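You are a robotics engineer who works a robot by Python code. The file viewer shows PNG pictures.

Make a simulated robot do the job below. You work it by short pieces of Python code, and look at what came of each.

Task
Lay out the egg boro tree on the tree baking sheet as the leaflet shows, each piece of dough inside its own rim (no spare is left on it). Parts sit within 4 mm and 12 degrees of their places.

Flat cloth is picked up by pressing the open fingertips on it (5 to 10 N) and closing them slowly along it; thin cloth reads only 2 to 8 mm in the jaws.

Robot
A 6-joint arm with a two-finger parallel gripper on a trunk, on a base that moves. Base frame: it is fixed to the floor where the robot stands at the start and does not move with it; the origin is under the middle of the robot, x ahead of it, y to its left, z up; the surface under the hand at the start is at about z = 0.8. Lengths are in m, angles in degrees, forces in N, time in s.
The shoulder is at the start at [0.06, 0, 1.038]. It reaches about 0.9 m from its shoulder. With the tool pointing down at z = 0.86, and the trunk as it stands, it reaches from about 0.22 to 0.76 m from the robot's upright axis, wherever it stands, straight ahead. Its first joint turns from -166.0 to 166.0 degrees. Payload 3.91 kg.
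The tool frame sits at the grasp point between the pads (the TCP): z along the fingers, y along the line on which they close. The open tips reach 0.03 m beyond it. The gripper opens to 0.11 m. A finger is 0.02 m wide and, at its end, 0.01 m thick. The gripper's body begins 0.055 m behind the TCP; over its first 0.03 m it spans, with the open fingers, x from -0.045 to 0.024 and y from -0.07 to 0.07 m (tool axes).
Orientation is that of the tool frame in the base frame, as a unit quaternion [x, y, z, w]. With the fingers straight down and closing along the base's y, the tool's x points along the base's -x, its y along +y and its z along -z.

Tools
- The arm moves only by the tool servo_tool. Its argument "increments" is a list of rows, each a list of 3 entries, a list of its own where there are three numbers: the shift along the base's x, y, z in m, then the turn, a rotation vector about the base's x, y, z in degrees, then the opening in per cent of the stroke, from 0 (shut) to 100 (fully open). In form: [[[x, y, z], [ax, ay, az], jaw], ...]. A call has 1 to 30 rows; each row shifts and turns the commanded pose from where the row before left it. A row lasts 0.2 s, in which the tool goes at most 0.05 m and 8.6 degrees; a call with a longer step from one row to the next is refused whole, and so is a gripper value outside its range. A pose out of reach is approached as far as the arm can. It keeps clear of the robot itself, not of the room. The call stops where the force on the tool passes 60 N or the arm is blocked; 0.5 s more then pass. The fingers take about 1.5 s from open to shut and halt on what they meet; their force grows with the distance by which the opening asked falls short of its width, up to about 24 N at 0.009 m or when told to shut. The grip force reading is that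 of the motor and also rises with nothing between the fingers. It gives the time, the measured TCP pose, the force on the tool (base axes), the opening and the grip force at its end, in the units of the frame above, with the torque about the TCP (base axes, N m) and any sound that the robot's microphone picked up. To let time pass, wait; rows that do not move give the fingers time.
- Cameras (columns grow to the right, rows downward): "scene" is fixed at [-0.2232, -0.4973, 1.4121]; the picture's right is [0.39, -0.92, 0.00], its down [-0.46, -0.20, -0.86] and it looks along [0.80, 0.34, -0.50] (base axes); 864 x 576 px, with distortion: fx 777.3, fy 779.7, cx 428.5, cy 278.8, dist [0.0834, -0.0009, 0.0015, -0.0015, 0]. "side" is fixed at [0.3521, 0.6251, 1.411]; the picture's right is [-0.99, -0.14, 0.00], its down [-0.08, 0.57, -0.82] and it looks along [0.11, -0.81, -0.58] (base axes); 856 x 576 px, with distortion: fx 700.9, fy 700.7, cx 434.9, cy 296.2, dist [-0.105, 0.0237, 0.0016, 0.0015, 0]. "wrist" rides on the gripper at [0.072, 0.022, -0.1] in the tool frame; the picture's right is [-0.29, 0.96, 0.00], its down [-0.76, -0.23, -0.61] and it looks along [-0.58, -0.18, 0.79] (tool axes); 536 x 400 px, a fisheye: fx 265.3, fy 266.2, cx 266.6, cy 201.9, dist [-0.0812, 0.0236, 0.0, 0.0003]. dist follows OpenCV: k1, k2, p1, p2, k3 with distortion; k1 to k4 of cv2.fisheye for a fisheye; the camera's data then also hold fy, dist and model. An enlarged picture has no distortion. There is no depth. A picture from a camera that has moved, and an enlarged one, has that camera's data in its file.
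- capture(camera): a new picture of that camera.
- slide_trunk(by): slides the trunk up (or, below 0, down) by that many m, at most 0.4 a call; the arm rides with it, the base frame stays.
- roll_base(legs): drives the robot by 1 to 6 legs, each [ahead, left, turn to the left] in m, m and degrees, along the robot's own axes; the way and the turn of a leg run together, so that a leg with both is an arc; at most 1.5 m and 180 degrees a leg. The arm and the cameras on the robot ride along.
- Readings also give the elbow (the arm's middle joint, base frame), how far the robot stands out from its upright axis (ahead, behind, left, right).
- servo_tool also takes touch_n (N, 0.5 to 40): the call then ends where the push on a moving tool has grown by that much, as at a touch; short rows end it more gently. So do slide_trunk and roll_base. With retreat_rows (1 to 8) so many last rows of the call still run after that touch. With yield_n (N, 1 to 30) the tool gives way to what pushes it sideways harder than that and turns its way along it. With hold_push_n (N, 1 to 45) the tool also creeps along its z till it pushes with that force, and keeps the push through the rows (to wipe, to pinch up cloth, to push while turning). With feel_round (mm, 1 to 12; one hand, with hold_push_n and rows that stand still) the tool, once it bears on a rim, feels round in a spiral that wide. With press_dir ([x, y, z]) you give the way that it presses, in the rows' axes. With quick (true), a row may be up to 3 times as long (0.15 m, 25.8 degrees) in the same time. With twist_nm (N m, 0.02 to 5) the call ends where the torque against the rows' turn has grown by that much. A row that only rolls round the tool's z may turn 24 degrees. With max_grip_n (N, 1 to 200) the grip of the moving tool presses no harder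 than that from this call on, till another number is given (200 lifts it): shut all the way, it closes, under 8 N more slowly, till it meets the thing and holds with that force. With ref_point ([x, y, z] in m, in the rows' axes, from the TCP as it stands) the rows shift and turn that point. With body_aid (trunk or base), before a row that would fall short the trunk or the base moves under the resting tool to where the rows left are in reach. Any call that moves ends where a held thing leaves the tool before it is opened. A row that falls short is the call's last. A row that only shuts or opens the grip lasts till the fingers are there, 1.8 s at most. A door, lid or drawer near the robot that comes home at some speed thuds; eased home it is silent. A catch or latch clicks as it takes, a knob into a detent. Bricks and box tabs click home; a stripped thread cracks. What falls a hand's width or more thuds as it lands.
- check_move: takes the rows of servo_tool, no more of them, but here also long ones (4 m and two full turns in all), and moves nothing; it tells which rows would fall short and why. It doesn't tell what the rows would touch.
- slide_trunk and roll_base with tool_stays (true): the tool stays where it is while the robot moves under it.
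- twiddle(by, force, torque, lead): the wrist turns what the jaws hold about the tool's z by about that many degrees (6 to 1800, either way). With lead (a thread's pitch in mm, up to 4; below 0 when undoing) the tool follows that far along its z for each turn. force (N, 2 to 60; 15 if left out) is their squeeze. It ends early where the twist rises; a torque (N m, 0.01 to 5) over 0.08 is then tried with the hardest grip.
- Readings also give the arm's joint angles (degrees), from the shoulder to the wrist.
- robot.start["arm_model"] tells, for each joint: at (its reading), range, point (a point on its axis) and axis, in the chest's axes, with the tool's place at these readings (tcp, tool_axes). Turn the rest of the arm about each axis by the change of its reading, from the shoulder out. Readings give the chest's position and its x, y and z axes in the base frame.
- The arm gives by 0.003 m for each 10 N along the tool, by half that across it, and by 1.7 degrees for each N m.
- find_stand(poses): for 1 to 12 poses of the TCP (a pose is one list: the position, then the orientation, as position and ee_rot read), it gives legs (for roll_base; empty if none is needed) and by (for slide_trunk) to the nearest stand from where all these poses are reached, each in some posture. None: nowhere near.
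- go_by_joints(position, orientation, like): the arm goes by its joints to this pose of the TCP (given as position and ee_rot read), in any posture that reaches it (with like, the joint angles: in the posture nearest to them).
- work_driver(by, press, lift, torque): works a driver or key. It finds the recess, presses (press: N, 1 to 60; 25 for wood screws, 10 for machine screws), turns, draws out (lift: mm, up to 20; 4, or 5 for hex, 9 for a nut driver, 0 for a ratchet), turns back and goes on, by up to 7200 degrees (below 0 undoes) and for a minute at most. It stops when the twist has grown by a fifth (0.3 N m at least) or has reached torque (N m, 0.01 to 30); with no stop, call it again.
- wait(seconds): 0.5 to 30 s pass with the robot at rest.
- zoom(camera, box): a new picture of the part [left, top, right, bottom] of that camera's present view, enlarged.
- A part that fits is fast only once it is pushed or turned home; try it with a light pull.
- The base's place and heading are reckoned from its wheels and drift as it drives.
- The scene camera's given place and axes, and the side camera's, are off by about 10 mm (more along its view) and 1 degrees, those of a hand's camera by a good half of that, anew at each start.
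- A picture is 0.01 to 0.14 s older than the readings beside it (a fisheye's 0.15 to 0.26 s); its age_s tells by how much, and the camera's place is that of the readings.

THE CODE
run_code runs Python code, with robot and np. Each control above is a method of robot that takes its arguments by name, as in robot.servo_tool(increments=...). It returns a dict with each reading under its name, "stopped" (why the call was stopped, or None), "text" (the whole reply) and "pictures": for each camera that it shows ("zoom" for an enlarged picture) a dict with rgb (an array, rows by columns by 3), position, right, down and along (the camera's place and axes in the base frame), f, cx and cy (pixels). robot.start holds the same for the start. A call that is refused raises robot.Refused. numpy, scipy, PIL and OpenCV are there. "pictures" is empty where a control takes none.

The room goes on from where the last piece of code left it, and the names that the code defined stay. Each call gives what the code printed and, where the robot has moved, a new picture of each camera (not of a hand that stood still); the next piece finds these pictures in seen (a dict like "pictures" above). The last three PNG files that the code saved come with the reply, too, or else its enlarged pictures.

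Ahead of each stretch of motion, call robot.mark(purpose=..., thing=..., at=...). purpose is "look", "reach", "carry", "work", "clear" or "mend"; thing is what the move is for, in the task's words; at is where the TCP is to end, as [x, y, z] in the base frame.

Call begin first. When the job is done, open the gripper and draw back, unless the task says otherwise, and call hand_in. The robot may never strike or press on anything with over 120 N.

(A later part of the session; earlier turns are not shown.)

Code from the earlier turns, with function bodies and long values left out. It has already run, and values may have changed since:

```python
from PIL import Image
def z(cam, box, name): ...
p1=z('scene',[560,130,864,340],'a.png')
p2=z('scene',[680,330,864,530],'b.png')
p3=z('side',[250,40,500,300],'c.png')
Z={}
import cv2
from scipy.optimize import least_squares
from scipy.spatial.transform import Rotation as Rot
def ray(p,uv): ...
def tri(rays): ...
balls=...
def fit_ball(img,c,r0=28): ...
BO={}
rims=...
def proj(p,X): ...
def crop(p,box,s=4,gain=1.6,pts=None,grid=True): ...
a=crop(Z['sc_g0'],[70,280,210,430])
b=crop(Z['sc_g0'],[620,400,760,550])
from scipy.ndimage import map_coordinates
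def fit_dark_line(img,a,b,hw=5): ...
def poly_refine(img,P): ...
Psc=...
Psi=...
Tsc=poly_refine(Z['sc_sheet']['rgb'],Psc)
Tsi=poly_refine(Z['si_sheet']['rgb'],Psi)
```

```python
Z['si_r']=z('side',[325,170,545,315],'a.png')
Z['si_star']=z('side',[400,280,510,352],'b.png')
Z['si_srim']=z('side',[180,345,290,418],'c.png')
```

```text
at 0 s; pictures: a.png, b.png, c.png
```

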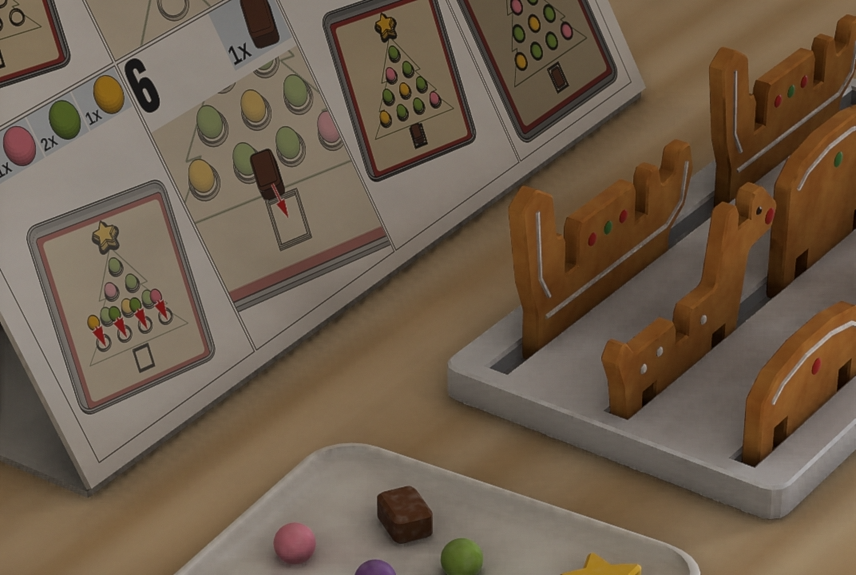

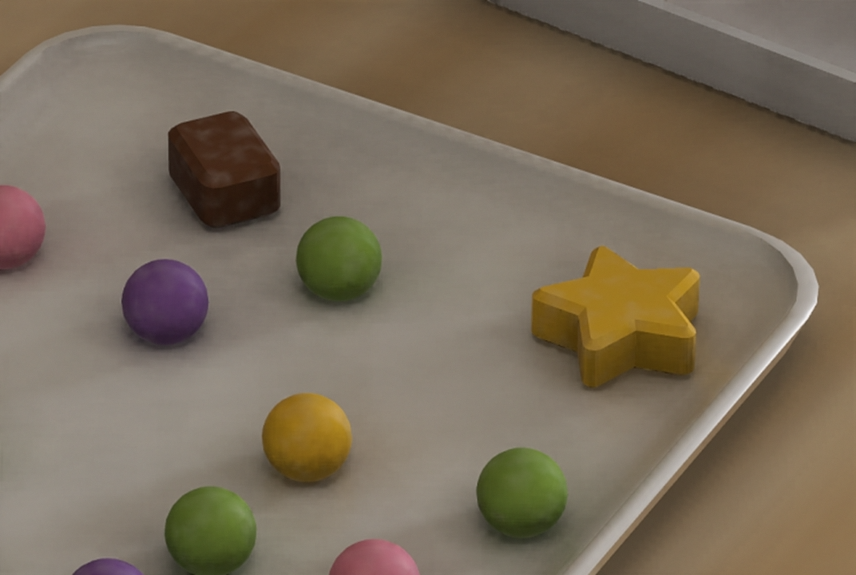

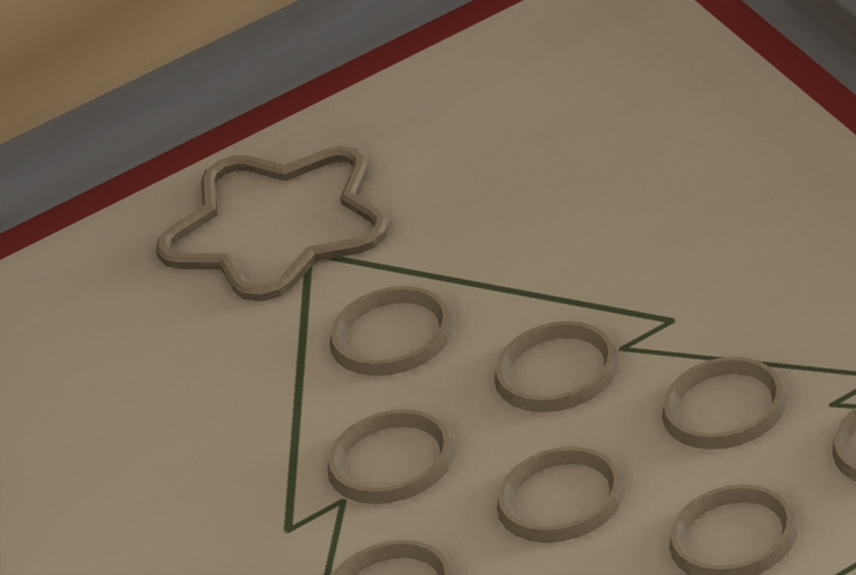

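```python
Z['sc_p1']=p1;Z['sc_p2']=p2;Z['si_p3']=p3
def camof(p): return 0 if p['position'][1]<0 and p['position'][0]<0 else 1
CAM=np.zeros((2,6))
def cor(p,C=None):
    C=CAM if C is None else C
    c=C[camof(p)];R=Rot.from_rotvec(c[3:]).as_matrix()
    M=np.c_[p['right'],p['down'],p['along']];U,_,Vt=np.linalg.svd(M);M=R@U@Vt
    q=dict(p);q['position']=np.array(p['position'])+c[:3];q['right'],q['down'],q['along']=M.T
    return q
# free points: (group, pic_a, uv_a, pic_b, uv_b, sigma)
FP=[]
for k,(ca,ra,cb,rb) in BO.items(): FP.append(('ball','sc_tray',ca,'si_tray',cb,0.4))
for i in (0,2,3,4,5,6,7,8,9): FP.append(('sheet','sc_sheet',Tsc[i],'si_sheet',Tsi[i],0.8))
FP.append((None,'sc_l',(614.5,275.5),'si_l',(413.5,99),1))
for a,b in [((296,45.5),(98.5,462)),((486.5,161),(254,349)),((706.5,296),(394.5,248.5)),((518.5,339.5),(591.5,239.5)),((547,359),(607.5,227.5)),((576.5,379),(623,216)),((501,479.5),(769.5,215.5)),((210.5,505.5),(816,366.5)),((271,372),(643.5,369)),((296.5,386.5),(659.5,351.5)),((372.5,449.5),(703.5,320))]:
    FP.append((None,'sc_r',a,'si_r',b,1))
FP.append((None,'sc_p1',(87,17),'si_p3',(166,158),1.5));FP.append((None,'sc_p1',(77,83),'si_p3',(197,197),1.5))
FP.append((None,'sc_p2',(464,340),'si_r',(521,61.5),1));FP.append((None,'sc_p2',(567.5,400),'si_r',(566.5,31),1))
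def pose(r): return np.array(r['position']),Rot.from_quat(r['ee_rot']).as_matrix(),r['gripper_width']
S0=pose(robot.start)
# gripper features: name -> function(G,w)
G0=np.array([0.01,0.03,0.0, 0.018,0.054,0.03,-0.065, 0.0055,0.018,-0.045]);GS=np.array([0.0004,0.0004,0.0004,.01,.01,.01,.01,.01,.01,.01])
def gfeat(n,G,w):
    t,sx,sy=n
    if t=='pad': return np.array([sx*G[0],sy*(w/2+G[2]),G[1]])
    if t=='so': return np.array([G[3],sy*G[4],G[6]])
    if t=='si': return np.array([G[3],sy*G[5],G[6]])
    if t=='fs': return np.array([sx*G[7],sy*(w/2+G[8]),G[9]])
    if t=='out': return np.array([0,sy*(w/2+0.0085),0.0295])
GO=[(S0,'sc_g0',('pad',1,1),(150.5,413.3),1),(S0,'sc_g0',('pad',-1,1),(183,369.5),1),(S0,'sc_g0',('pad',1,-1),(645.5,530),1),
(S0,'si_g0',('out',0,1),(378,508.5),3),(S0,'si_g0',('pad',-1,-1),(327.5,329),1),
(S0,'sc_g0',('so',0,1),(169.5,71),1),(S0,'sc_g0',('si',0,1),(266,89.5),1),(S0,'sc_g0',('si',0,-1),(511.5,136),1),(S0,'sc_g0',('so',0,-1),(616.5,156.5),1),
(S0,'si_g0',('fs',-1,1),(393.5,195.5),1),(S0,'si_g0',('fs',1,1),(442,197.5),1)]
EXTRA=[]
def BA(verbose=True):
    global CAM,G,ZB,ZS,PTS
    X0=np.array([tri([ray(cor(Z[f[1]]),f[2]),ray(cor(Z[f[3]]),f[4])])[0] for f in FP])
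    names=set([f[1] for f in FP]+[f[3] for f in FP]+[g[1] for g in GO])
    def res(x,parts=False):
        C=x[:12].reshape(2,6);G=x[12:22];zb,zs,rad=x[22:25];P=x[25:].reshape(-1,3)
        cs={n:cor(Z[n],C) for n in names}
        r1=[];r2=[];r3=[];r4=[]
        for f,X in zip(FP,P):
            r1+=list((proj(cs[f[1]],X)[0]-f[2])/f[5])+list((proj(cs[f[3]],X)[0]-f[4])/f[5])
            if f[0]=='ball': r2.append((X[2]-zb)/0.0001)
            if f[0]=='sheet': r2.append((X[2]-zs)/0.00005)
        for (p,R,w),n,ft,uv,s in GO:
            r3+=list((proj(cs[n],p+R@gfeat(ft,G,w))[0]-uv)/s)
        r4=list(C[:,:3].ravel()/0.01)+list(C[:,3:].ravel()/np.radians(0.8))+list((G-G0)/GS)+[(rad-0.008)/0.01]
        for e in EXTRA: r4+=list(e(C,zb,zs))
        if parts: return r1,r2,r3,r4
        return np.r_[r1,r2,r3,r4]
    s=least_squares(res,np.r_[CAM.ravel(),G0,0.81,0.8,0.008,X0.ravel()],x_scale=1e-3,loss='soft_l1',f_scale=2)
    x=s.x;CAM=x[:12].reshape(2,6);G=x[12:22];ZB,ZS=x[22:24];PTS=x[25:].reshape(-1,3)
    cov=np.linalg.pinv(s.jac.T@s.jac);sd=np.sqrt(np.diag(cov))
    r1,r2,r3,r4=res(x,True)
    if verbose:
        print('cam',CAM[:,:3],np.degrees(CAM[:,3:]));print('G',G,'zb,zs',ZB,ZS,sd[22:24]);print('sd ball',sd[25:28],'sd sheet',sd[25+39:25+42])
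        print('rms',[np.sqrt(np.mean(np.square(r))) for r in (r1,r2,r3)]);print(np.round(np.array(r3).reshape(-1,2).T,1))
    return r1
r1=BA();print(np.round(np.array(r1).reshape(-1,4),1).T)
B={k:PTS[i] for i,k in enumerate(BO)}
for k in B: print(k,B[k])
print(PTS[13:])
```

```text
cam [[-0.0054  0.0039 -0.0048]
 [-0.0027 -0.0157 -0.0034]] [[ 0.5377 -0.2257  0.3635]
 [-0.0617 -0.3486  0.108 ]]
G [ 0.0096  0.0299  0.0004  0.0231  0.0455  0.025  -0.0634  0.0054  0.0158 -0.0485] zb,zs 0.8135735774832886 0.8070324544651746 [0.0015 0.0016]
sd ball [0.002  0.002  0.0015] sd sheet [0.0033 0.003  0.0016]
rms [np.float64(0.2512885400876139), np.float64(0.08240098005040825), np.float64(0.21652386769774293)]
[[-0.1  0.3 -0.2 -0.1  0.  -0.   0.  -0.   0.   0.   0. ]
 [ 0.6 -0.3 -0.3 -0.5  0.1  0.  -0.1  0.3 -0.2  0.   0. ]]
[[ 0.1  0.1  0.  -0.  -0.   0.1 -0.  -0.  -0.   0.1 -0.1 -0.   0.  -0.  -0.8  0.7 -0.1  0.  -0.4  0.5 -0.   0.1 -0.3  0.1  0.1  0.1  0.   0.  -0.
   0.1 -0.2 -0.1  0.  -0.1  0.1  0.2 -0.2 -0.1]
 [-0.   0.  -0.   0.   0.   0.  -0.1  0.  -0.1 -0.   0.  -0.1  0.   0.  -0.2  0.2 -0.1 -0.   1.1 -1.1  0.1 -0.1  0.5 -0.1 -0.2 -0.1 -0.  -0.   0.1
  -0.1  0.2  0.1 -0.   0.2 -0.2 -0.5  0.3  0.2]
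 [ 0.   0.   0.  -0.  -0.  -0.   0.1 -0.   0.1  0.  -0.   0.   0.  -0.  -0.1  0.1  0.   0.  -0.6  0.6 -0.1  0.  -0.3  0.1  0.1  0.1  0.   0.  -0.1
   0.2 -0.2 -0.1  0.  -0.2  0.1  0.3 -0.3 -0.2]
 [ 0.1  0.1  0.  -0.   0.   0.1 -0.1 -0.1 -0.   0.1 -0.1 -0.   0.1 -0.  -0.8  0.8 -0.1  0.  -0.5  0.5 -0.   0.1 -0.4  0.1  0.2  0.2  0.   0.  -0.1
   0.2 -0.3 -0.1  0.  -0.2  0.3  0.7 -0.4 -0.2]]
g1 [ 0.5404 -0.0955  0.8136]
g2 [ 0.5085 -0.0895  0.8136]
g3 [ 0.5165 -0.1301  0.8136]
g4 [ 0.464  -0.1095  0.8136]
g5 [ 0.412  -0.1272  0.8136]
g6 [ 0.4523 -0.1909  0.8136]
p1 [ 0.5506 -0.1385  0.8136]
p2 [ 0.5154 -0.1925  0.8136]
p3 [ 0.4343 -0.0991  0.8136]
y1 [ 0.4418 -0.0661  0.8136]
y2 [ 0.451  -0.1377  0.8136]
v1 [ 0.4784 -0.0881  0.8136]
v2 [ 0.4819 -0.1736  0.8136]
[[ 0.7015  0.0434  0.807 ]
 [ 0.685   0.0796  0.807 ]
 [ 0.6785  0.0721  0.807 ]
 [ 0.671   0.1164  0.807 ]
 [ 0.579   0.0016  0.807 ]
 [ 0.6235  0.0036  0.807 ]
 [ 0.6183 -0.0038  0.807 ]
 [ 0.663  -0.0046  0.807 ]
 [ 0.6569 -0.0123  0.807 ]
 [ 0.8129  0.1208  0.8138]
 [ 0.6006 -0.2352  0.8136]
 [ 0.5562 -0.324   0.8141]
 [ 0.5108 -0.4136  0.8142]
 [ 0.4212 -0.3684  0.8508]
 [ 0.4154 -0.3789  0.851 ]
 [ 0.4099 -0.3896  0.8511]
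 [ 0.3489 -0.3814  0.86  ]
 [ 0.3267 -0.3006  0.8391]
 [ 0.3937 -0.2963  0.8351]
 [ 0.3882 -0.3067  0.8372]
 [ 0.3724 -0.3366  0.8351]
 [ 0.7337 -0.292   1.0658]
 [ 0.7174 -0.2938  1.0393]
 [ 0.4694 -0.5374  0.8474]
 [ 0.4515 -0.573   0.8472]]
at 0 s; pictures: none, as the robot has not moved
```

```python
def ortho(p,c,z0,half,n=600,gain=1.7):
    q=cor(p)
    s=(np.arange(n)-(n-1)/2)*2*half/n
    YY,XX=np.meshgrid(c[1]-s,c[0]-s)
    uv=proj(q,np.c_[XX.ravel(),YY.ravel(),np.full(n*n,z0)]).reshape(n,n,2).astype(np.float32)
    im=cv2.remap(np.clip(p['rgb']*gain,0,255).astype(np.uint8),uv[...,0],uv[...,1],cv2.INTER_CUBIC)
    return im
def T(a,ua,b,ub): return tri([ray(cor(Z[a]),ua),ray(cor(Z[b]),ub)])
def onz(n,uv,z0):
    o,d=ray(cor(Z[n]),uv);return o+d*(z0-o[2])/d[2]
Image.fromarray(np.hstack([crop(Z['sc_star'],[115,290,360,505],s=3),crop(Z['si_star'],[510,210,720,425],s=3)])).save('a.png')
Z['sc_srim']=robot.zoom(camera='scene',box=[330,245,438,317])['pictures']['zoom']
Image.fromarray(np.hstack([ortho(Z['sc_sheet'],(0.675,0.025),ZS+0.003,0.09),ortho(Z['si_sheet'],(0.675,0.025),ZS+0.003,0.09)])).save('b.png')
Image.fromarray(np.hstack([ortho(Z['sc_tray'],(0.47,-0.15),ZB+0.002,0.12),ortho(Z['si_tray'],(0.47,-0.15),ZB+0.002,0.12)])).save('c.png')
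```

```text
at 0 s; pictures: a.png, b.png, c.png
```

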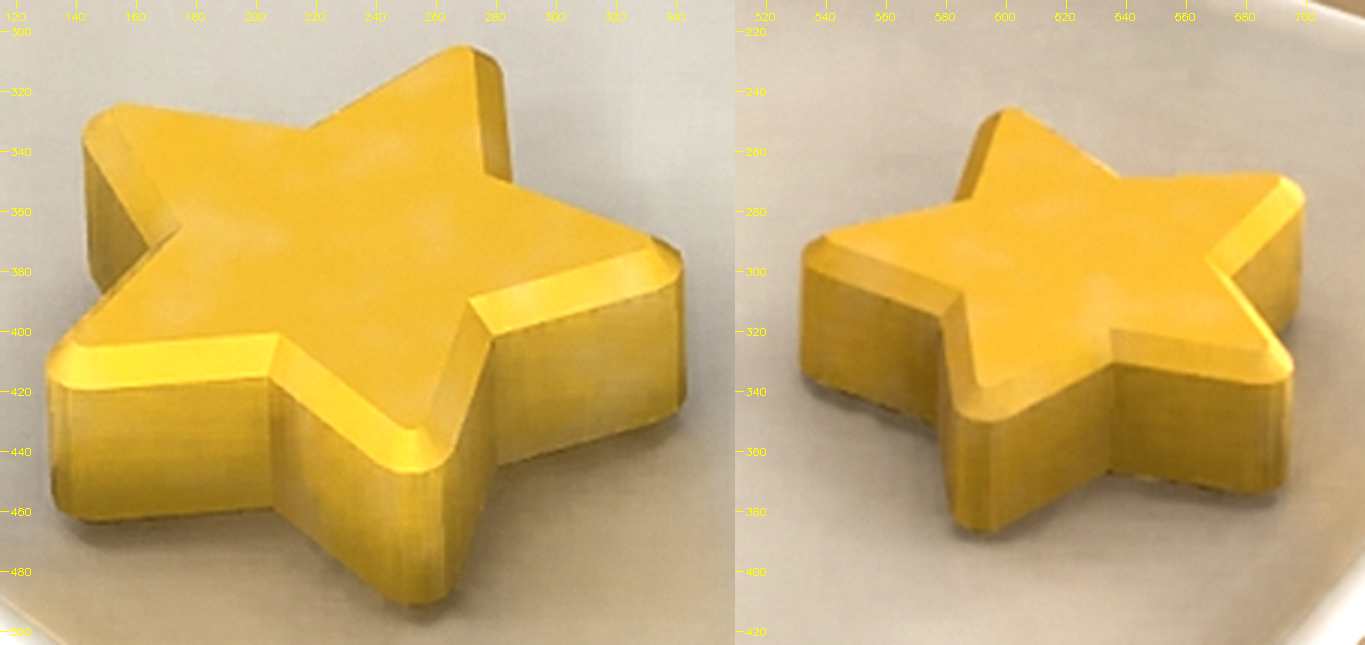

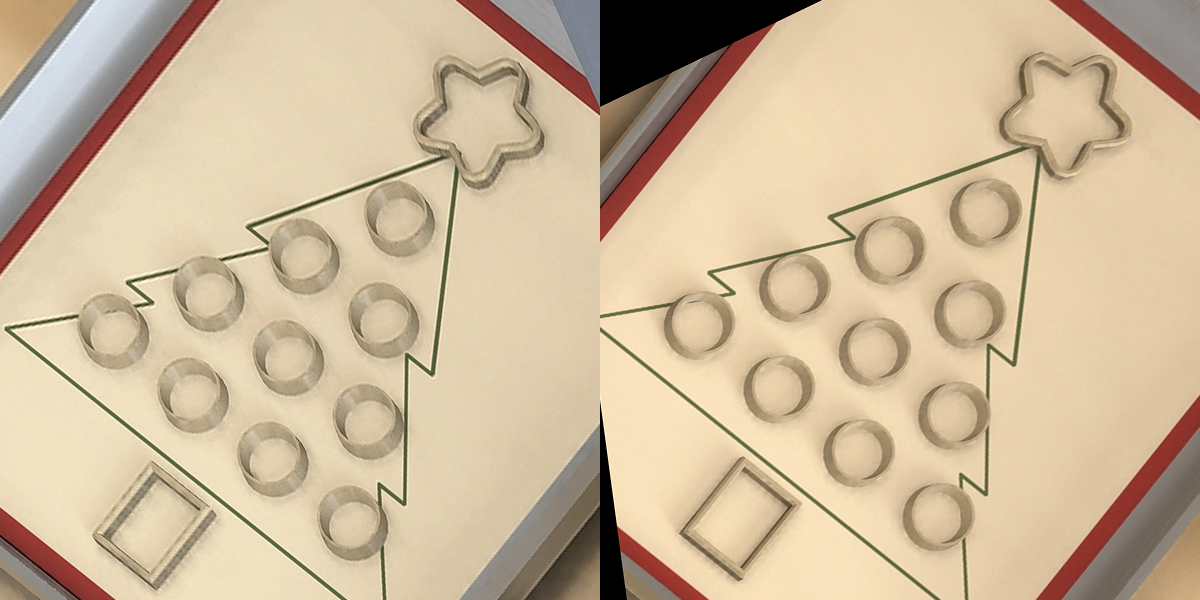

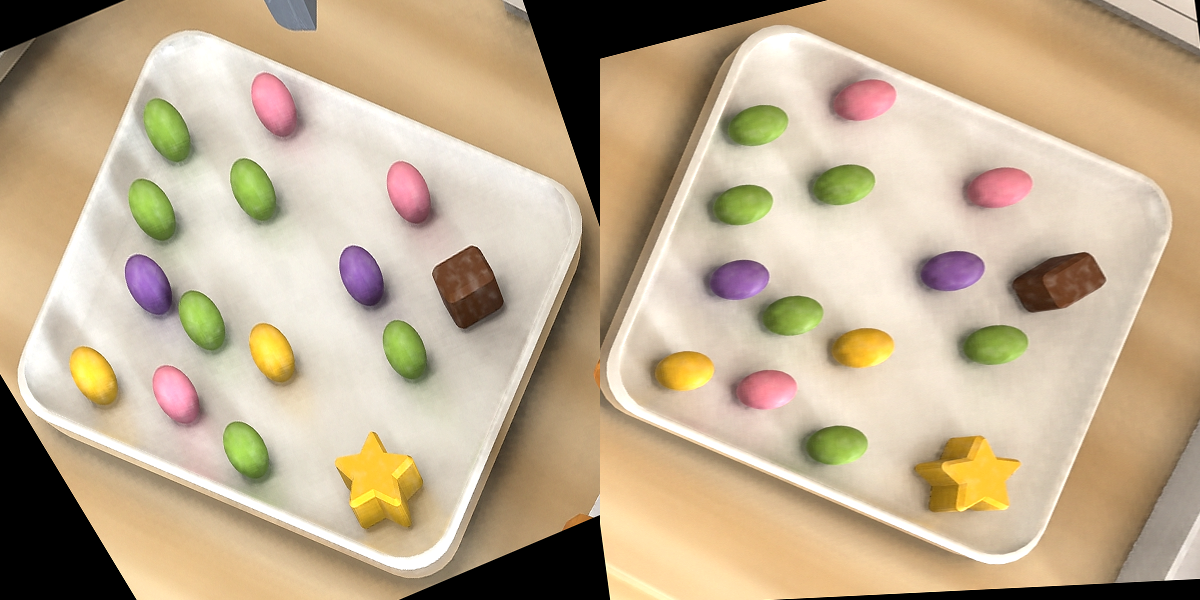

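```python
STAR_OBS=[((218,332.5),(585,286.5)),((175,364.5),(635,299)),((207,400.5),(667.5,275)),((271,389),(636,249)),((276,347.5),(589,255.5))]
def starpose(P):
    P=np.array(P);c=P.mean(0);d=P-c;a=np.arctan2(d[:,1],d[:,0])
    notch=np.degrees(np.angle(np.exp(5j*a).mean())/5)
    return c,(notch+36+36)%72-36,np.linalg.norm(d[:,:2],axis=1)
P=[T('sc_star',a,'si_star',b)[0] for a,b in STAR_OBS];print(np.array(P));sc,sa,rr=starpose(P);print(sc,sa,rr)
for uv in [(256,446),(343,380),(131,416)]:
    X=onz('sc_star',uv,sc[2]-0.001);print(np.linalg.norm((X-sc)[:2]),np.degrees(np.arctan2(*(X-sc)[1::-1])))
X=onz('sc_star',(204.5,414),sc[2]-0.001)
for h in (0.008,0.009,0.010,0.011): print(h,proj(cor(Z['sc_star']),[X[0],X[1],sc[2]-h]))
Z['sc_trim']=robot.zoom(camera='scene',box=[280,260,388,332])['pictures']['zoom']
Z['si_trim']=robot.zoom(camera='side',box=[210,385,320,458])['pictures']['zoom']
def cropat(n,X,hw=120,hh=100,s=3,pts=None,gain=1.7):
    p=Z[n] if isinstance(n,str) else n
    u,v=proj(cor(p),X)[0].astype(int);H,W=p['rgb'].shape[:2]
    l=int(np.clip(u-hw,0,W-2*hw));t=int(np.clip(v-hh,0,H-2*hh))
    return crop(p,[l,t,l+2*hw,t+2*hh],s=s,gain=gain,pts=None if pts is None else proj(cor(p),pts))
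Image.fromarray(np.hstack([cropat(n,[0.729,-0.028,ZS]) for n in ('sc_srim','si_srim')])).save('a.png')
Image.fromarray(np.hstack([cropat(n,[0.608,0.07,ZS]) for n in ('sc_trim','si_trim')])).save('b.png')
Image.fromarray(np.hstack([cropat(n,[0.476,-0.215,ZB],90,75,4,gain=2.5) for n in ('sc_star','si_star')])).save('c.png')
```

```text
[[ 0.4049 -0.177   0.8206]
 [ 0.3958 -0.1744  0.8208]
 [ 0.3905 -0.1822  0.8209]
 [ 0.3967 -0.1894  0.8207]
 [ 0.4051 -0.1863  0.8208]]
[ 0.3986 -0.1819  0.8207] 2.3156093214553195 [0.008  0.0079 0.0081 0.0078 0.0078]
0.017942782397674408 -145.39708790617865
0.015973271615125916 -79.06621017146286
0.018233510718830212 150.4768467833775
0.008 [[205.8714 451.7972]]
0.009 [[206.0665 457.1728]]
0.01 [[206.2613 462.5425]]
0.011 [[206.4559 467.9061]]
at 0 s; pictures: a.png, b.png, c.png
```

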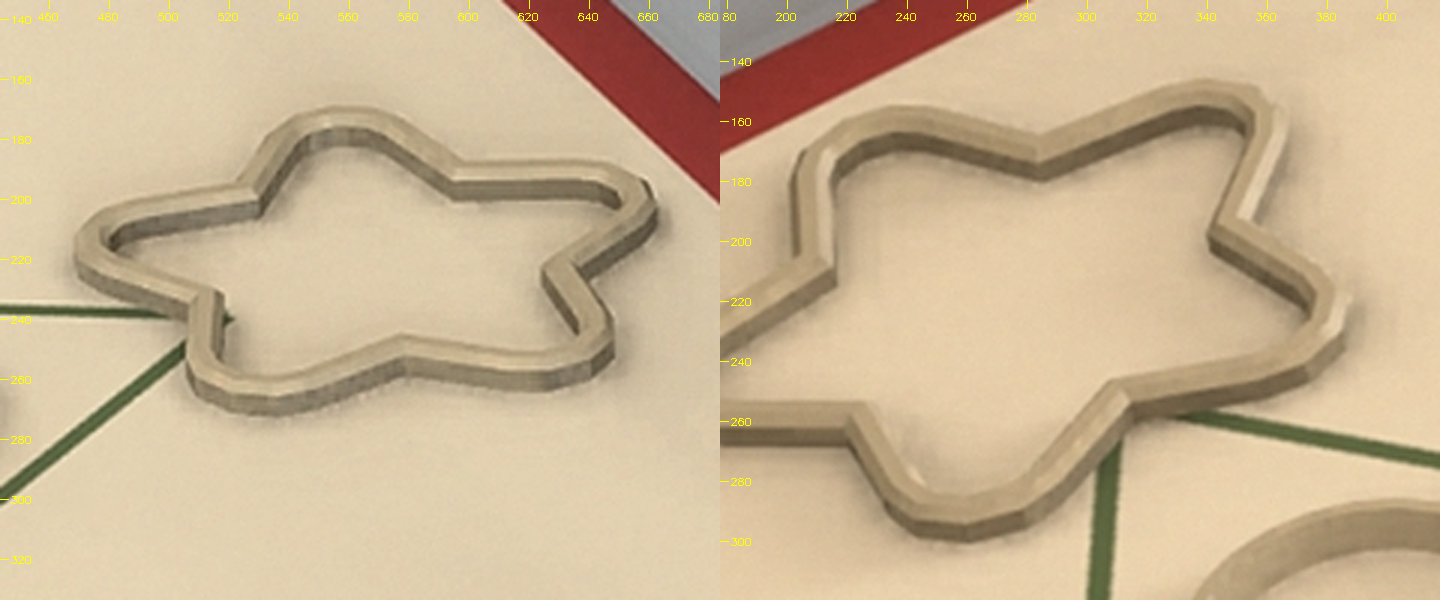

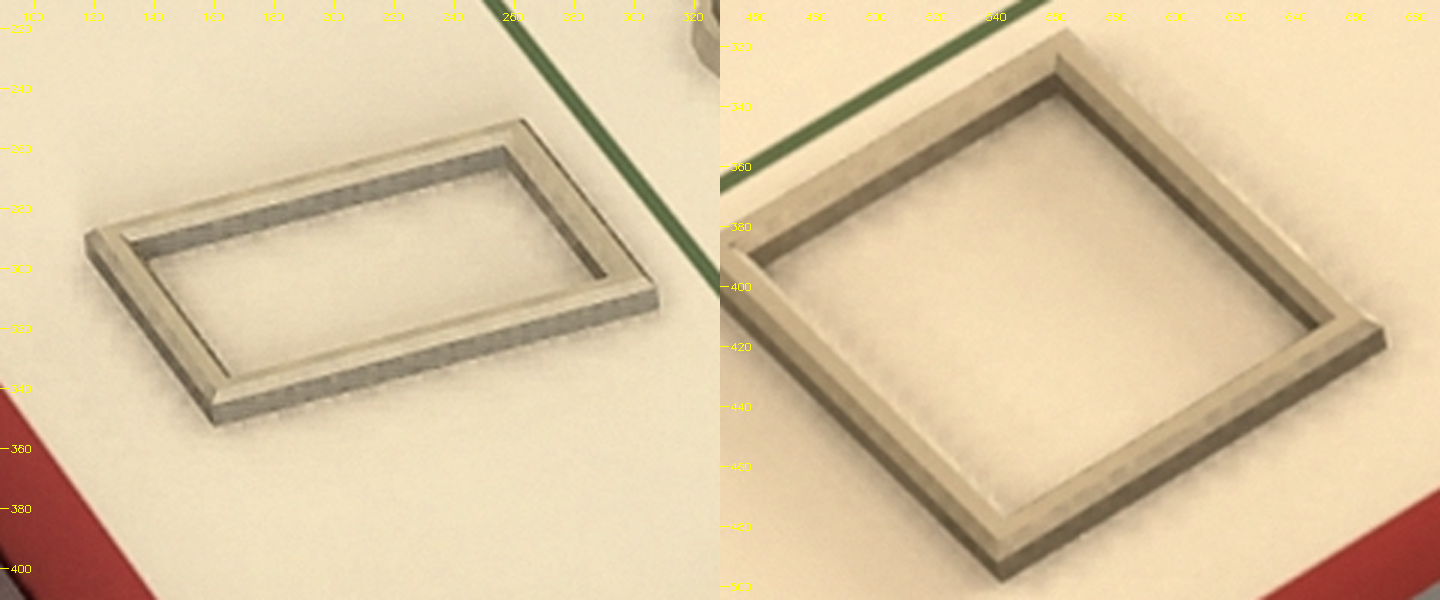

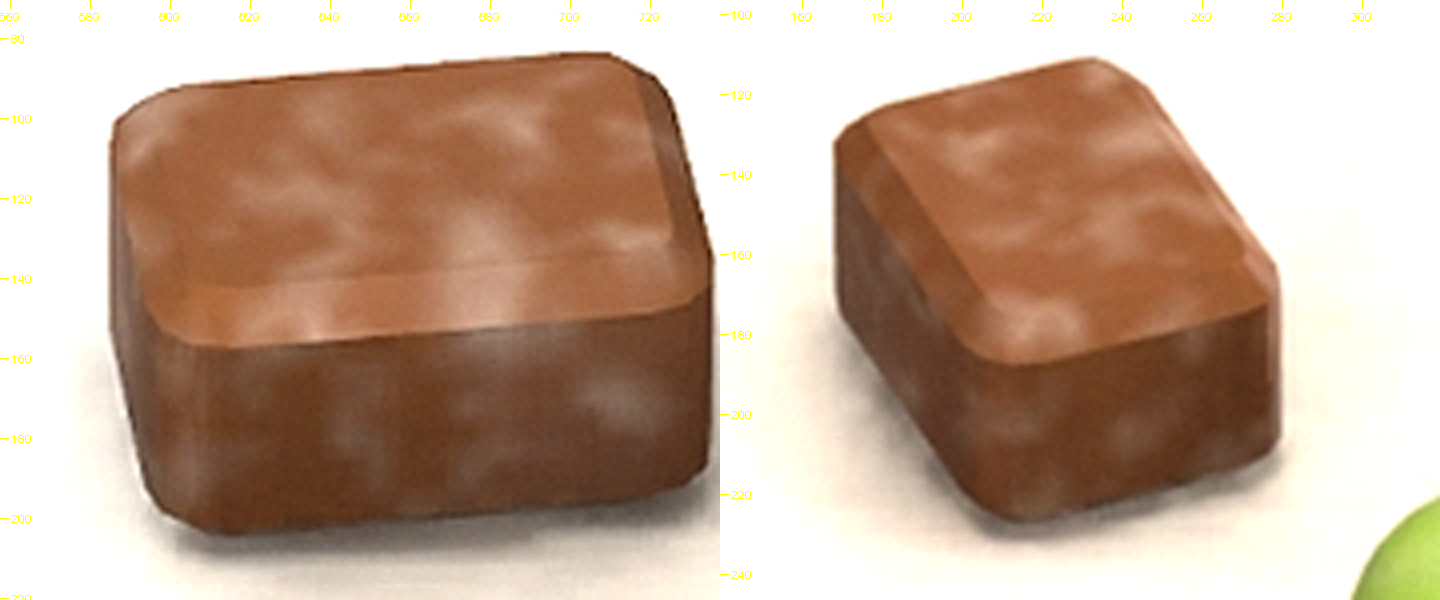

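```python
for k,a,b in [('y2',(122,118),(307,437)),('g6',(443,198),(339,258)),('v2',(417,60),(165,301))]:
    ca,ra=fit_ball(Z['sc_star']['rgb'],a,51);cb,rb=fit_ball(Z['si_star']['rgb'],b,43)
    print(k,T('sc_star',ca,'si_star',cb),B[k],ca,proj(cor(Z['sc_star']),B[k]),cb,proj(cor(Z['si_star']),B[k]),ra,rb)
for a,b in STAR_OBS: print(T('sc_star',a,'si_star',b))
for k in ('sc_star','si_star','sc_tray','si_tray'): print(k,Z[k]['f'],Z[k]['cx'],Z[k]['cy'])
Image.fromarray(np.hstack([cropat(n,B['y2'],90,75,4,gain=1.7) for n in ('sc_star','si_star')])).save('c.png')
```

```text
y2 (array([ 0.4511, -0.1377,  0.8135]), [np.float64(1.0405790087684184e-05), np.float64(1.0405790087620355e-05)]) [ 0.451  -0.1377  0.8136] [121.591  118.3518] [[121.3535 117.987 ]] [306.7177 436.8179] [[306.8599 436.3807]] 50.8482510213081 44.17365845511847
g6 (array([ 0.4523, -0.1909,  0.8135]), [np.float64(2.6788981544351506e-05), np.float64(2.6788981544428125e-05)]) [ 0.4523 -0.1909  0.8136] [442.0202 198.1101] [[441.5302 197.8324]] [338.8149 258.0791] [[338.781  257.8129]] 51.600014216043675 42.031407169870285
v2 (array([ 0.482 , -0.1736,  0.8135]), [np.float64(4.1452201456658934e-05), np.float64(4.145220145656684e-05)]) [ 0.4819 -0.1736  0.8136] [416.3841  60.2975] [[415.8076  60.081 ]] [164.7902 301.4984] [[164.7494 301.1347]] 49.981683492260984 42.51151253477275
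(array([ 0.4049, -0.177 ,  0.8206]), [np.float64(0.0012895819270134512), np.float64(0.0012895819270134215)])
(array([ 0.3958, -0.1744,  0.8208]), [np.float64(0.0011669532730012816), np.float64(0.0011669532730011257)])
(array([ 0.3905, -0.1822,  0.8209]), [np.float64(0.0012784445863998565), np.float64(0.001278444586399818)])
(array([ 0.3967, -0.1894,  0.8207]), [np.float64(0.001406046299212762), np.float64(0.0014060462992128012)])
(array([ 0.4051, -0.1863,  0.8208]), [np.float64(0.0013136201865198629), np.float64(0.001313620186519903)])
sc_star 6229.8 467.6 -764.1
si_star 5450.4 271.2 133.5
sc_tray 3452.6 546.6 -188.7
si_tray 3429.5 476.9 104.1
at 0 s; pictures: c.png
```

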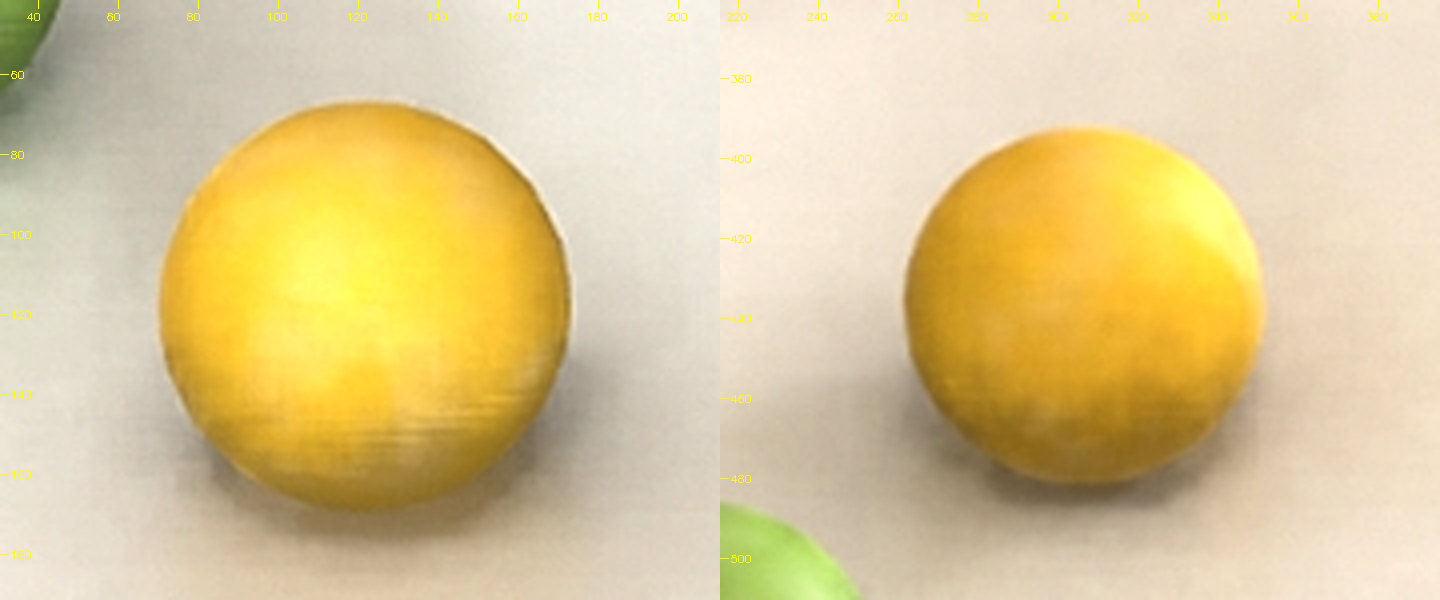

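```python
STAR_OBS=[(a,(b[0],b[1]+20)) for a,b in STAR_OBS]
SRIM_OBS=[((529.5,200.5),(226,254)),((594.5,193.5),(216,207)),((625,226),(285,173.5)),((578.5,245.5),(341,198)),((517.5,231),(309,246))]
TRIM_OBS=[((263.5,350),(446,384)),((308,406),(563.5,314.5)),((159.5,446),(670,414)),((117,388),(542,492))]
# trunk silhouette
def sil(n,X,hw=100):
    p=Z[n];u,v=proj(cor(p),X)[0].astype(int);im=p['rgb'].astype(np.float32)
    m=((im[...,0]-im[...,2])/(im.sum(2)+1)>0.17)&(im[...,1]<0.78*im[...,0])
    k,lab=cv2.connectedComponents(m.astype(np.uint8));m=lab==lab[v,u]
    ys,xs=np.nonzero(m);return np.c_[xs,ys]
TS={n:sil(n,[0.476,-0.215,ZB]) for n in ('sc_star','si_star')}
def boxpts(q):
    x,y,z0,a,L,W,H,r,c=q
    P=[]
    for sx,sy,a0 in ((1,1,0),(-1,1,90),(-1,-1,180),(1,-1,270)):
        for t in np.radians(a0+np.linspace(0,90,7)):
            for rr,zz in ((r-c,-H/2),(r,-H/2+c),(r,H/2-c),(r-c,H/2)):
                P.append([sx*(L/2-r)+rr*np.cos(t),sy*(W/2-r)+rr*np.sin(t),zz])
    return np.array(P)@Rot.from_euler('z',a,degrees=True).as_matrix().T+[x,y,z0]
DIRS=np.c_[np.cos(np.linspace(0,2*np.pi,120,endpoint=False)),np.sin(np.linspace(0,2*np.pi,120,endpoint=False))]
def fit_trunk():
    def f(q): return np.concatenate([(proj(cor(Z[n]),boxpts(q))@DIRS.T).max(0)-(TS[n]@DIRS.T).max(0) for n in TS])
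    s=least_squares(f,[0.476,-0.215,ZB-0.002,-63,0.022,0.016,0.012,0.003,0.0015],x_scale=[1e-3]*3+[1]+[1e-3]*5)
    return s.x,np.sqrt(np.mean(s.fun**2))
def measure():
    global B,STAR,SRIM,TRIM,TRUNK,RIM,AX
    B={k:PTS[i].copy() for i,k in enumerate(BO)}
    R_=[T('sc_star',a,'si_star',b) for a,b in STAR_OBS];STAR=starpose([r[0] for r in R_]);print('star',STAR,[round(r[1][0]*1e3,2) for r in R_])
    R_=[T('sc_srim',a,'si_srim',b) for a,b in SRIM_OBS];SRIM=starpose([r[0] for r in R_]);print('srim',SRIM,[round(r[1][0]*1e3,2) for r in R_])
    R_=[T('sc_trim',a,'si_trim',b) for a,b in TRIM_OBS];P=np.array([r[0] for r in R_]);d=P[0]+P[1]-P[2]-P[3]
    TRIM=(P.mean(0),np.degrees(np.arctan2(d[1],d[0])));print('trim',TRIM,np.linalg.norm(P-np.roll(P,1,0),axis=1),[round(r[1][0]*1e3,2) for r in R_])
    d=SRIM[0]-TRIM[0];AX=np.degrees(np.arctan2(d[1],d[0]));print('axis',AX,np.linalg.norm(d))
    TRUNK,e=fit_trunk();print('trunk',TRUNK,e)
measure()
u=np.array([np.cos(np.radians(AX)),np.sin(np.radians(AX)),0]);v=np.array([-u[1],u[0],0])
for k,(a,b) in rims.items():
    X,e=T('sc_sheet',a,'si_sheet',b);print(k,X,round(e[0]*1e3,2),round((X-TRIM[0])@u*1e3,1),round((X-TRIM[0])@v*1e3,1))
Image.fromarray(np.hstack([cropat(n,[0.660,0.029,ZS],80,60,4) for n in ('sc_trim','si_trim')])).save('b.png')
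```

```text
star (array([ 0.3993, -0.1805,  0.8184]), np.float64(2.3047717410613586), array([0.008 , 0.008 , 0.0081, 0.0078, 0.0078])) [np.float64(0.04), np.float64(0.15), np.float64(0.05), np.float64(0.06), np.float64(0.04)]
srim (array([ 0.7327, -0.0273,  0.8085]), np.float64(33.03697089594013), array([0.0114, 0.0109, 0.0113, 0.011 , 0.0113])) [np.float64(0.1), np.float64(0.07), np.float64(0.14), np.float64(0.31), np.float64(0.16)]
trim (array([0.6084, 0.0656, 0.7958]), np.float64(-39.49345199958086)) [0.0286 0.0218 0.0292 0.0232] [np.float64(7.24), np.float64(7.26), np.float64(7.05), np.float64(7.11)]
axis -36.78218294676028 0.15572735457637052
trunk [  0.4775  -0.2164   0.8134 -59.8392   0.0214   0.0154   0.0109   0.0028   0.001 ] 0.4527105187087689
r11 [ 0.7025 -0.0032  0.8086] 0.05 116.6 1.2
r21 [0.6911 0.0255 0.8087] 0.05 90.3 17.4
r22 [0.6719 0.0016 0.8085] 0.1 89.2 -13.2
r31 [0.6799 0.0543 0.8088] 0.11 64.1 33.8
r32 [0.6607 0.0301 0.8087] 0.25 63.1 2.9
r33 [0.6415 0.0063 0.8086] 0.06 62.0 -27.7
r41 [0.6689 0.0831 0.8086] 0.19 38.0 50.2
r42 [0.6495 0.0589 0.8087] 0.09 36.9 19.3
r43 [0.6301 0.035  0.8087] 0.06 35.8 -11.5
r44 [0.6108 0.011  0.8088] 0.0 34.6 -42.3
at 0 s; pictures: b.png
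```

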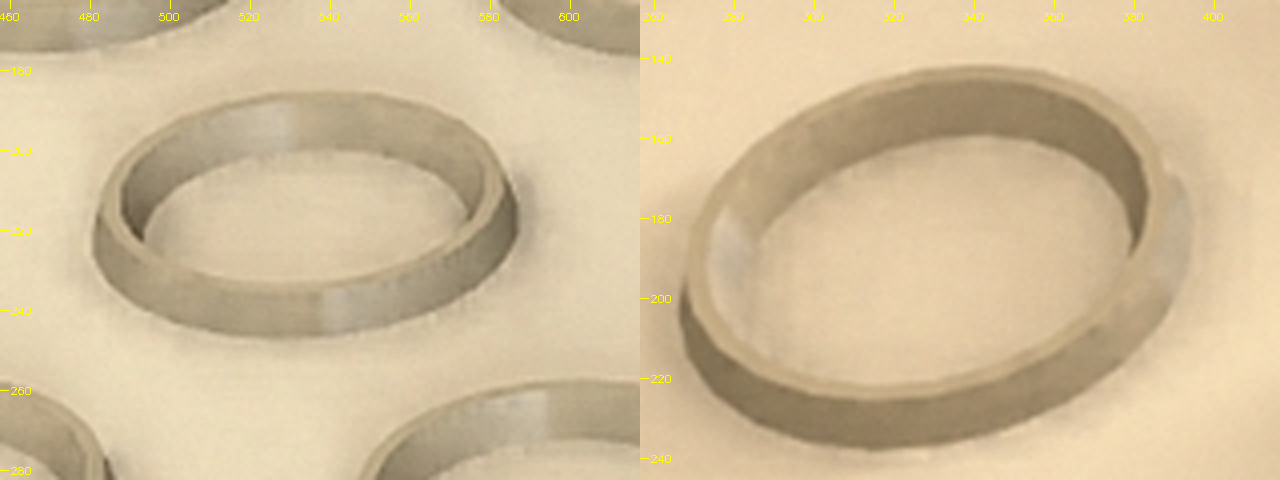

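```python
TRIM_OBS=[((a[0],a[1]-100),b) for a,b in TRIM_OBS]
def crop(p,box,s=4,gain=1.6,pts=None,grid=True):
    im=np.clip(p['rgb'].astype(np.float32)*gain,0,255).astype(np.uint8)
    l,t,r,b=box
    c=cv2.resize(im[t:b,l:r],None,fx=s,fy=s,interpolation=cv2.INTER_CUBIC)
    def txt(x,o):
        cv2.putText(c,str(x),o,0,0.45,(255,255,255),3,cv2.LINE_AA);cv2.putText(c,str(x),o,0,0.45,(0,0,0),1,cv2.LINE_AA)
    if grid:
        for x in range((l//20+1)*20,r,20):
            X=int((x-l+0.5)*s);cv2.line(c,(X,0),(X,8),(0,0,255),1);txt(x,(X-13,22))
        for y in range((t//20+1)*20,b,20):
            Y=int((y-t+0.5)*s);cv2.line(c,(0,Y),(8,Y),(0,0,255),1);txt(y,(10,Y+4))
    if pts is not None:
        for u,v in pts: cv2.circle(c,(int((u-l+0.5)*s),int((v-t+0.5)*s)),2,(255,0,0),-1)
    return c
measure()
for uv in [(256,446),(343,380),(131,416)]:
    X=onz('sc_star',uv,STAR[0][2]-0.0012);print(np.linalg.norm((X-STAR[0])[:2]),np.degrees(np.arctan2(*(X-STAR[0])[1::-1])))
def enh(im): 
    g=im.astype(np.float32);return np.clip((g-70)*3.0,0,255).astype(np.uint8)
Image.fromarray(np.hstack([enh(ortho(Z[n],(0.47,-0.15),0.8143,0.12,n=720,gain=1)) for n in ('sc_tray','si_tray')])).save('a.png')
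Image.fromarray(enh(Z['si_tray']['rgb'])).save('b.png')
Image.fromarray(enh(Z['sc_tray']['rgb'])).save('c.png')
```

```text
star (array([ 0.3993, -0.1805,  0.8184]), np.float64(2.3047717410613586), array([0.008 , 0.008 , 0.0081, 0.0078, 0.0078])) [np.float64(0.04), np.float64(0.15), np.float64(0.05), np.float64(0.06), np.float64(0.04)]
srim (array([ 0.7327, -0.0273,  0.8085]), np.float64(33.03697089594013), array([0.0114, 0.0109, 0.0113, 0.011 , 0.0113])) [np.float64(0.1), np.float64(0.07), np.float64(0.14), np.float64(0.31), np.float64(0.16)]
trim (array([0.6099, 0.0705, 0.8087]), np.float64(-39.72426976107934)) [0.0285 0.0217 0.0291 0.023 ] [np.float64(0.28), np.float64(0.13), np.float64(0.14), np.float64(0.21)]
axis -38.545291899621716 0.1570021551351509
trunk [  0.4775  -0.2164   0.8134 -59.8392   0.0214   0.0154   0.0109   0.0028   0.001 ] 0.4527105187087689
0.016408277402729723 -141.43672866071742
0.016534880849736516 -72.23260912004969
0.016601783238307837 147.05364710880454
at 0 s; pictures: a.png, b.png, c.png
```

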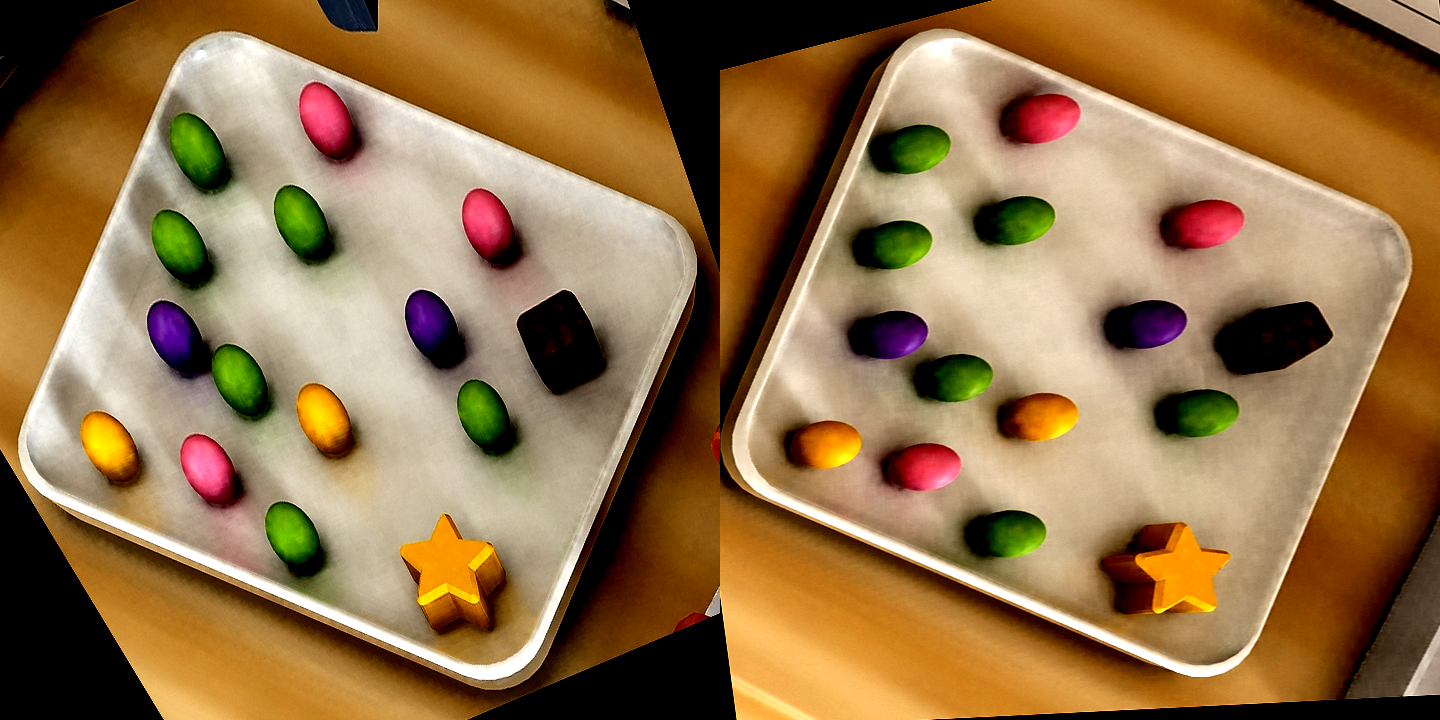

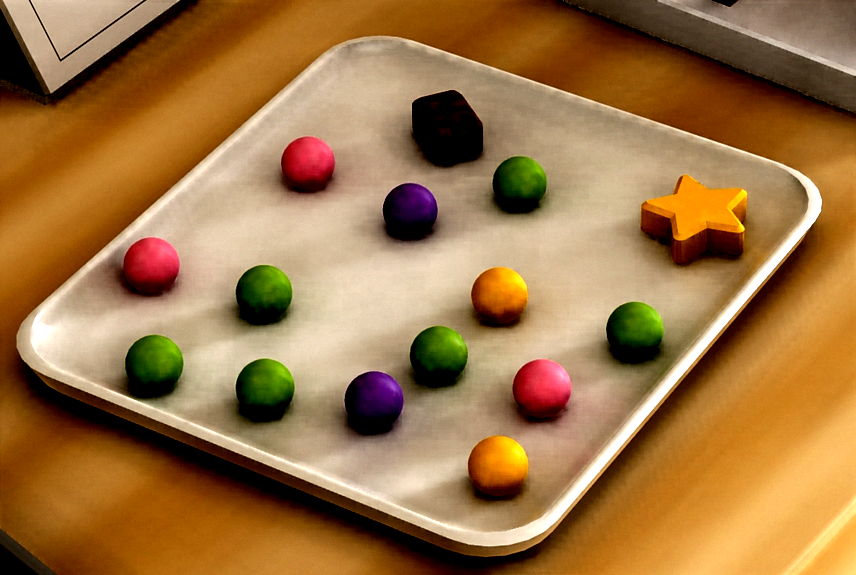

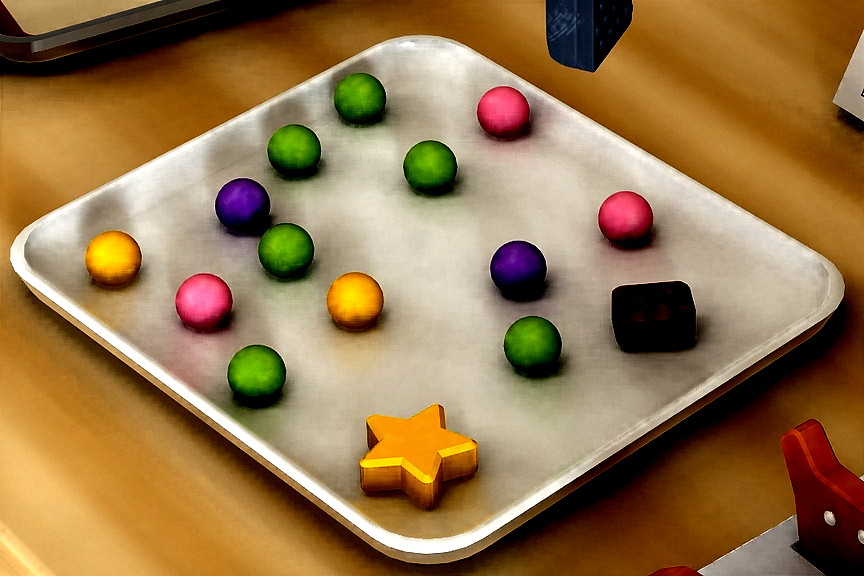

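```python
def o2w(u,v): return np.array([0.47-(v-359.5)/3000,-0.15-(u-359.5)/3000])
E0=[(o2w(170,72),o2w(22,425)),(o2w(50,500),o2w(455,672)),(o2w(535,643),o2w(688,285)),(o2w(665,213),o2w(250,37))]
B0={k:v.copy() for k,v in B.items()};ST0=STAR;TK0=TRUNK.copy()
def wall(P):
    c=np.array([0.47,-0.15]);out=[]
    for a,b in E0:
        t=(b-a)/np.linalg.norm(b-a);n=np.array([-t[1],t[0]]);n*=np.sign((c-a)@n);out.append(((P-a)@n).min())
    return min(out)
def fpts(c,psi,w):
    xs=np.linspace(-.01,.01,11);ys=np.linspace(w/2,w/2+0.0105,6)
    P=np.array([[x,s*y] for x in xs for y in ys for s in (1,-1)])
    a=np.radians(psi);return P@np.array([[np.cos(a),np.sin(a)],[-np.sin(a),np.cos(a)]])+c[:2]
TKP=boxpts(TK0)[:,:2]
def clear(c,psi,w,skip):
    P=fpts(c,psi,w)
    d=[np.linalg.norm(P-B0[k][:2],axis=1).min()-0.0078 for k in B0 if k not in skip]
    if 'trunk' not in skip: d.append(np.linalg.norm(P[:,None]-TKP[None],axis=2).min())
    return round((wall(P)-0.007)*1e3,1),round(min(d)*1e3,1)
for k in range(-1,6):
    psi=STAR[1]-90+36*k;dv=np.array([np.cos(np.radians(psi+90)),np.sin(np.radians(psi+90)),0])*(1 if k%2==0 else -1)
    print('star',round(psi,1),clear(STAR[0]+dv*0.0014,psi,0.038,[]))
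ps=np.arange(-90,91,15);print('    ',*['%5d'%p for p in ps])
for k in B0:
    if k[0]!='v': print(k,' ',*['%5.1f'%min(clear(B0[k],p,0.024,[k])) for p in ps])
print('trunk',clear(TRUNK[:3],TRUNK[3],0.024,['trunk','g6']),clear(TRUNK[:3],TRUNK[3]+90,0.030,['trunk','g6']))
```

```text
star -123.7 (np.float64(-8.9), np.float64(16.4))
star -87.7 (np.float64(-6.4), np.float64(13.9))
star -51.7 (np.float64(-3.8), np.float64(20.4))
star -15.7 (np.float64(-1.1), np.float64(16.0))
star 20.3 (np.float64(-3.2), np.float64(19.1))
star 56.3 (np.float64(-8.9), np.float64(16.4))
star 92.3 (np.float64(-6.4), np.float64(13.9))
       -90   -75   -60   -45   -30   -15     0    15    30    45    60    75    90
g1    -7.1 -10.8 -13.1 -13.7 -12.7 -12.8 -13.8 -13.1 -10.7  -6.9  -1.9  -2.1  -7.1
g2    -0.3  -4.0  -6.3  -7.0  -5.9  -6.0  -7.0  -6.3  -3.9  -0.1  -2.1  -0.9  -0.3
g3     3.8   2.9   6.8  11.0  11.5   9.0  10.3  11.0   7.6   3.3   3.4   4.8   3.8
g4    -0.6  -0.7  -6.3  -4.8  -4.5  -5.9  -3.3   1.6   2.8  -0.9   0.6   1.1  -0.6
g5   -10.5  -9.7  -7.4  -3.5   1.5   1.1  -3.8  -7.6  -9.8 -10.5  -9.4  -9.5 -10.5
g6     2.4   2.9   4.0   2.9   2.4   6.5   4.3   0.4   1.5   1.8   0.2   4.0   2.4
p1   -16.6 -15.9 -13.5  -9.7  -4.6  -5.0 -10.0 -13.7 -16.0 -16.6 -15.5 -15.6 -16.6
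p2    -5.3  -4.6  -2.2   1.6   6.7   6.3   1.3  -2.4  -4.7  -5.3  -4.2  -4.3  -5.3
p3    -0.9  -0.2   2.2   2.3   2.0   3.5   2.7   1.6  -0.3  -0.9   0.2   0.0  -0.9
y1    -6.9  -6.2  -3.8  -2.8  -1.7  -1.8  -2.8  -4.0  -6.3  -6.9  -5.8  -6.0  -6.9
y2     8.8   6.1   0.6  -1.2   0.6   0.3  -1.4   2.1   7.5   8.3   8.7  10.1   8.8
trunk (np.float64(1.8), np.float64(14.5)) (np.float64(2.6), np.float64(10.1))
at 0 s; pictures: none, as the robot has not moved
```

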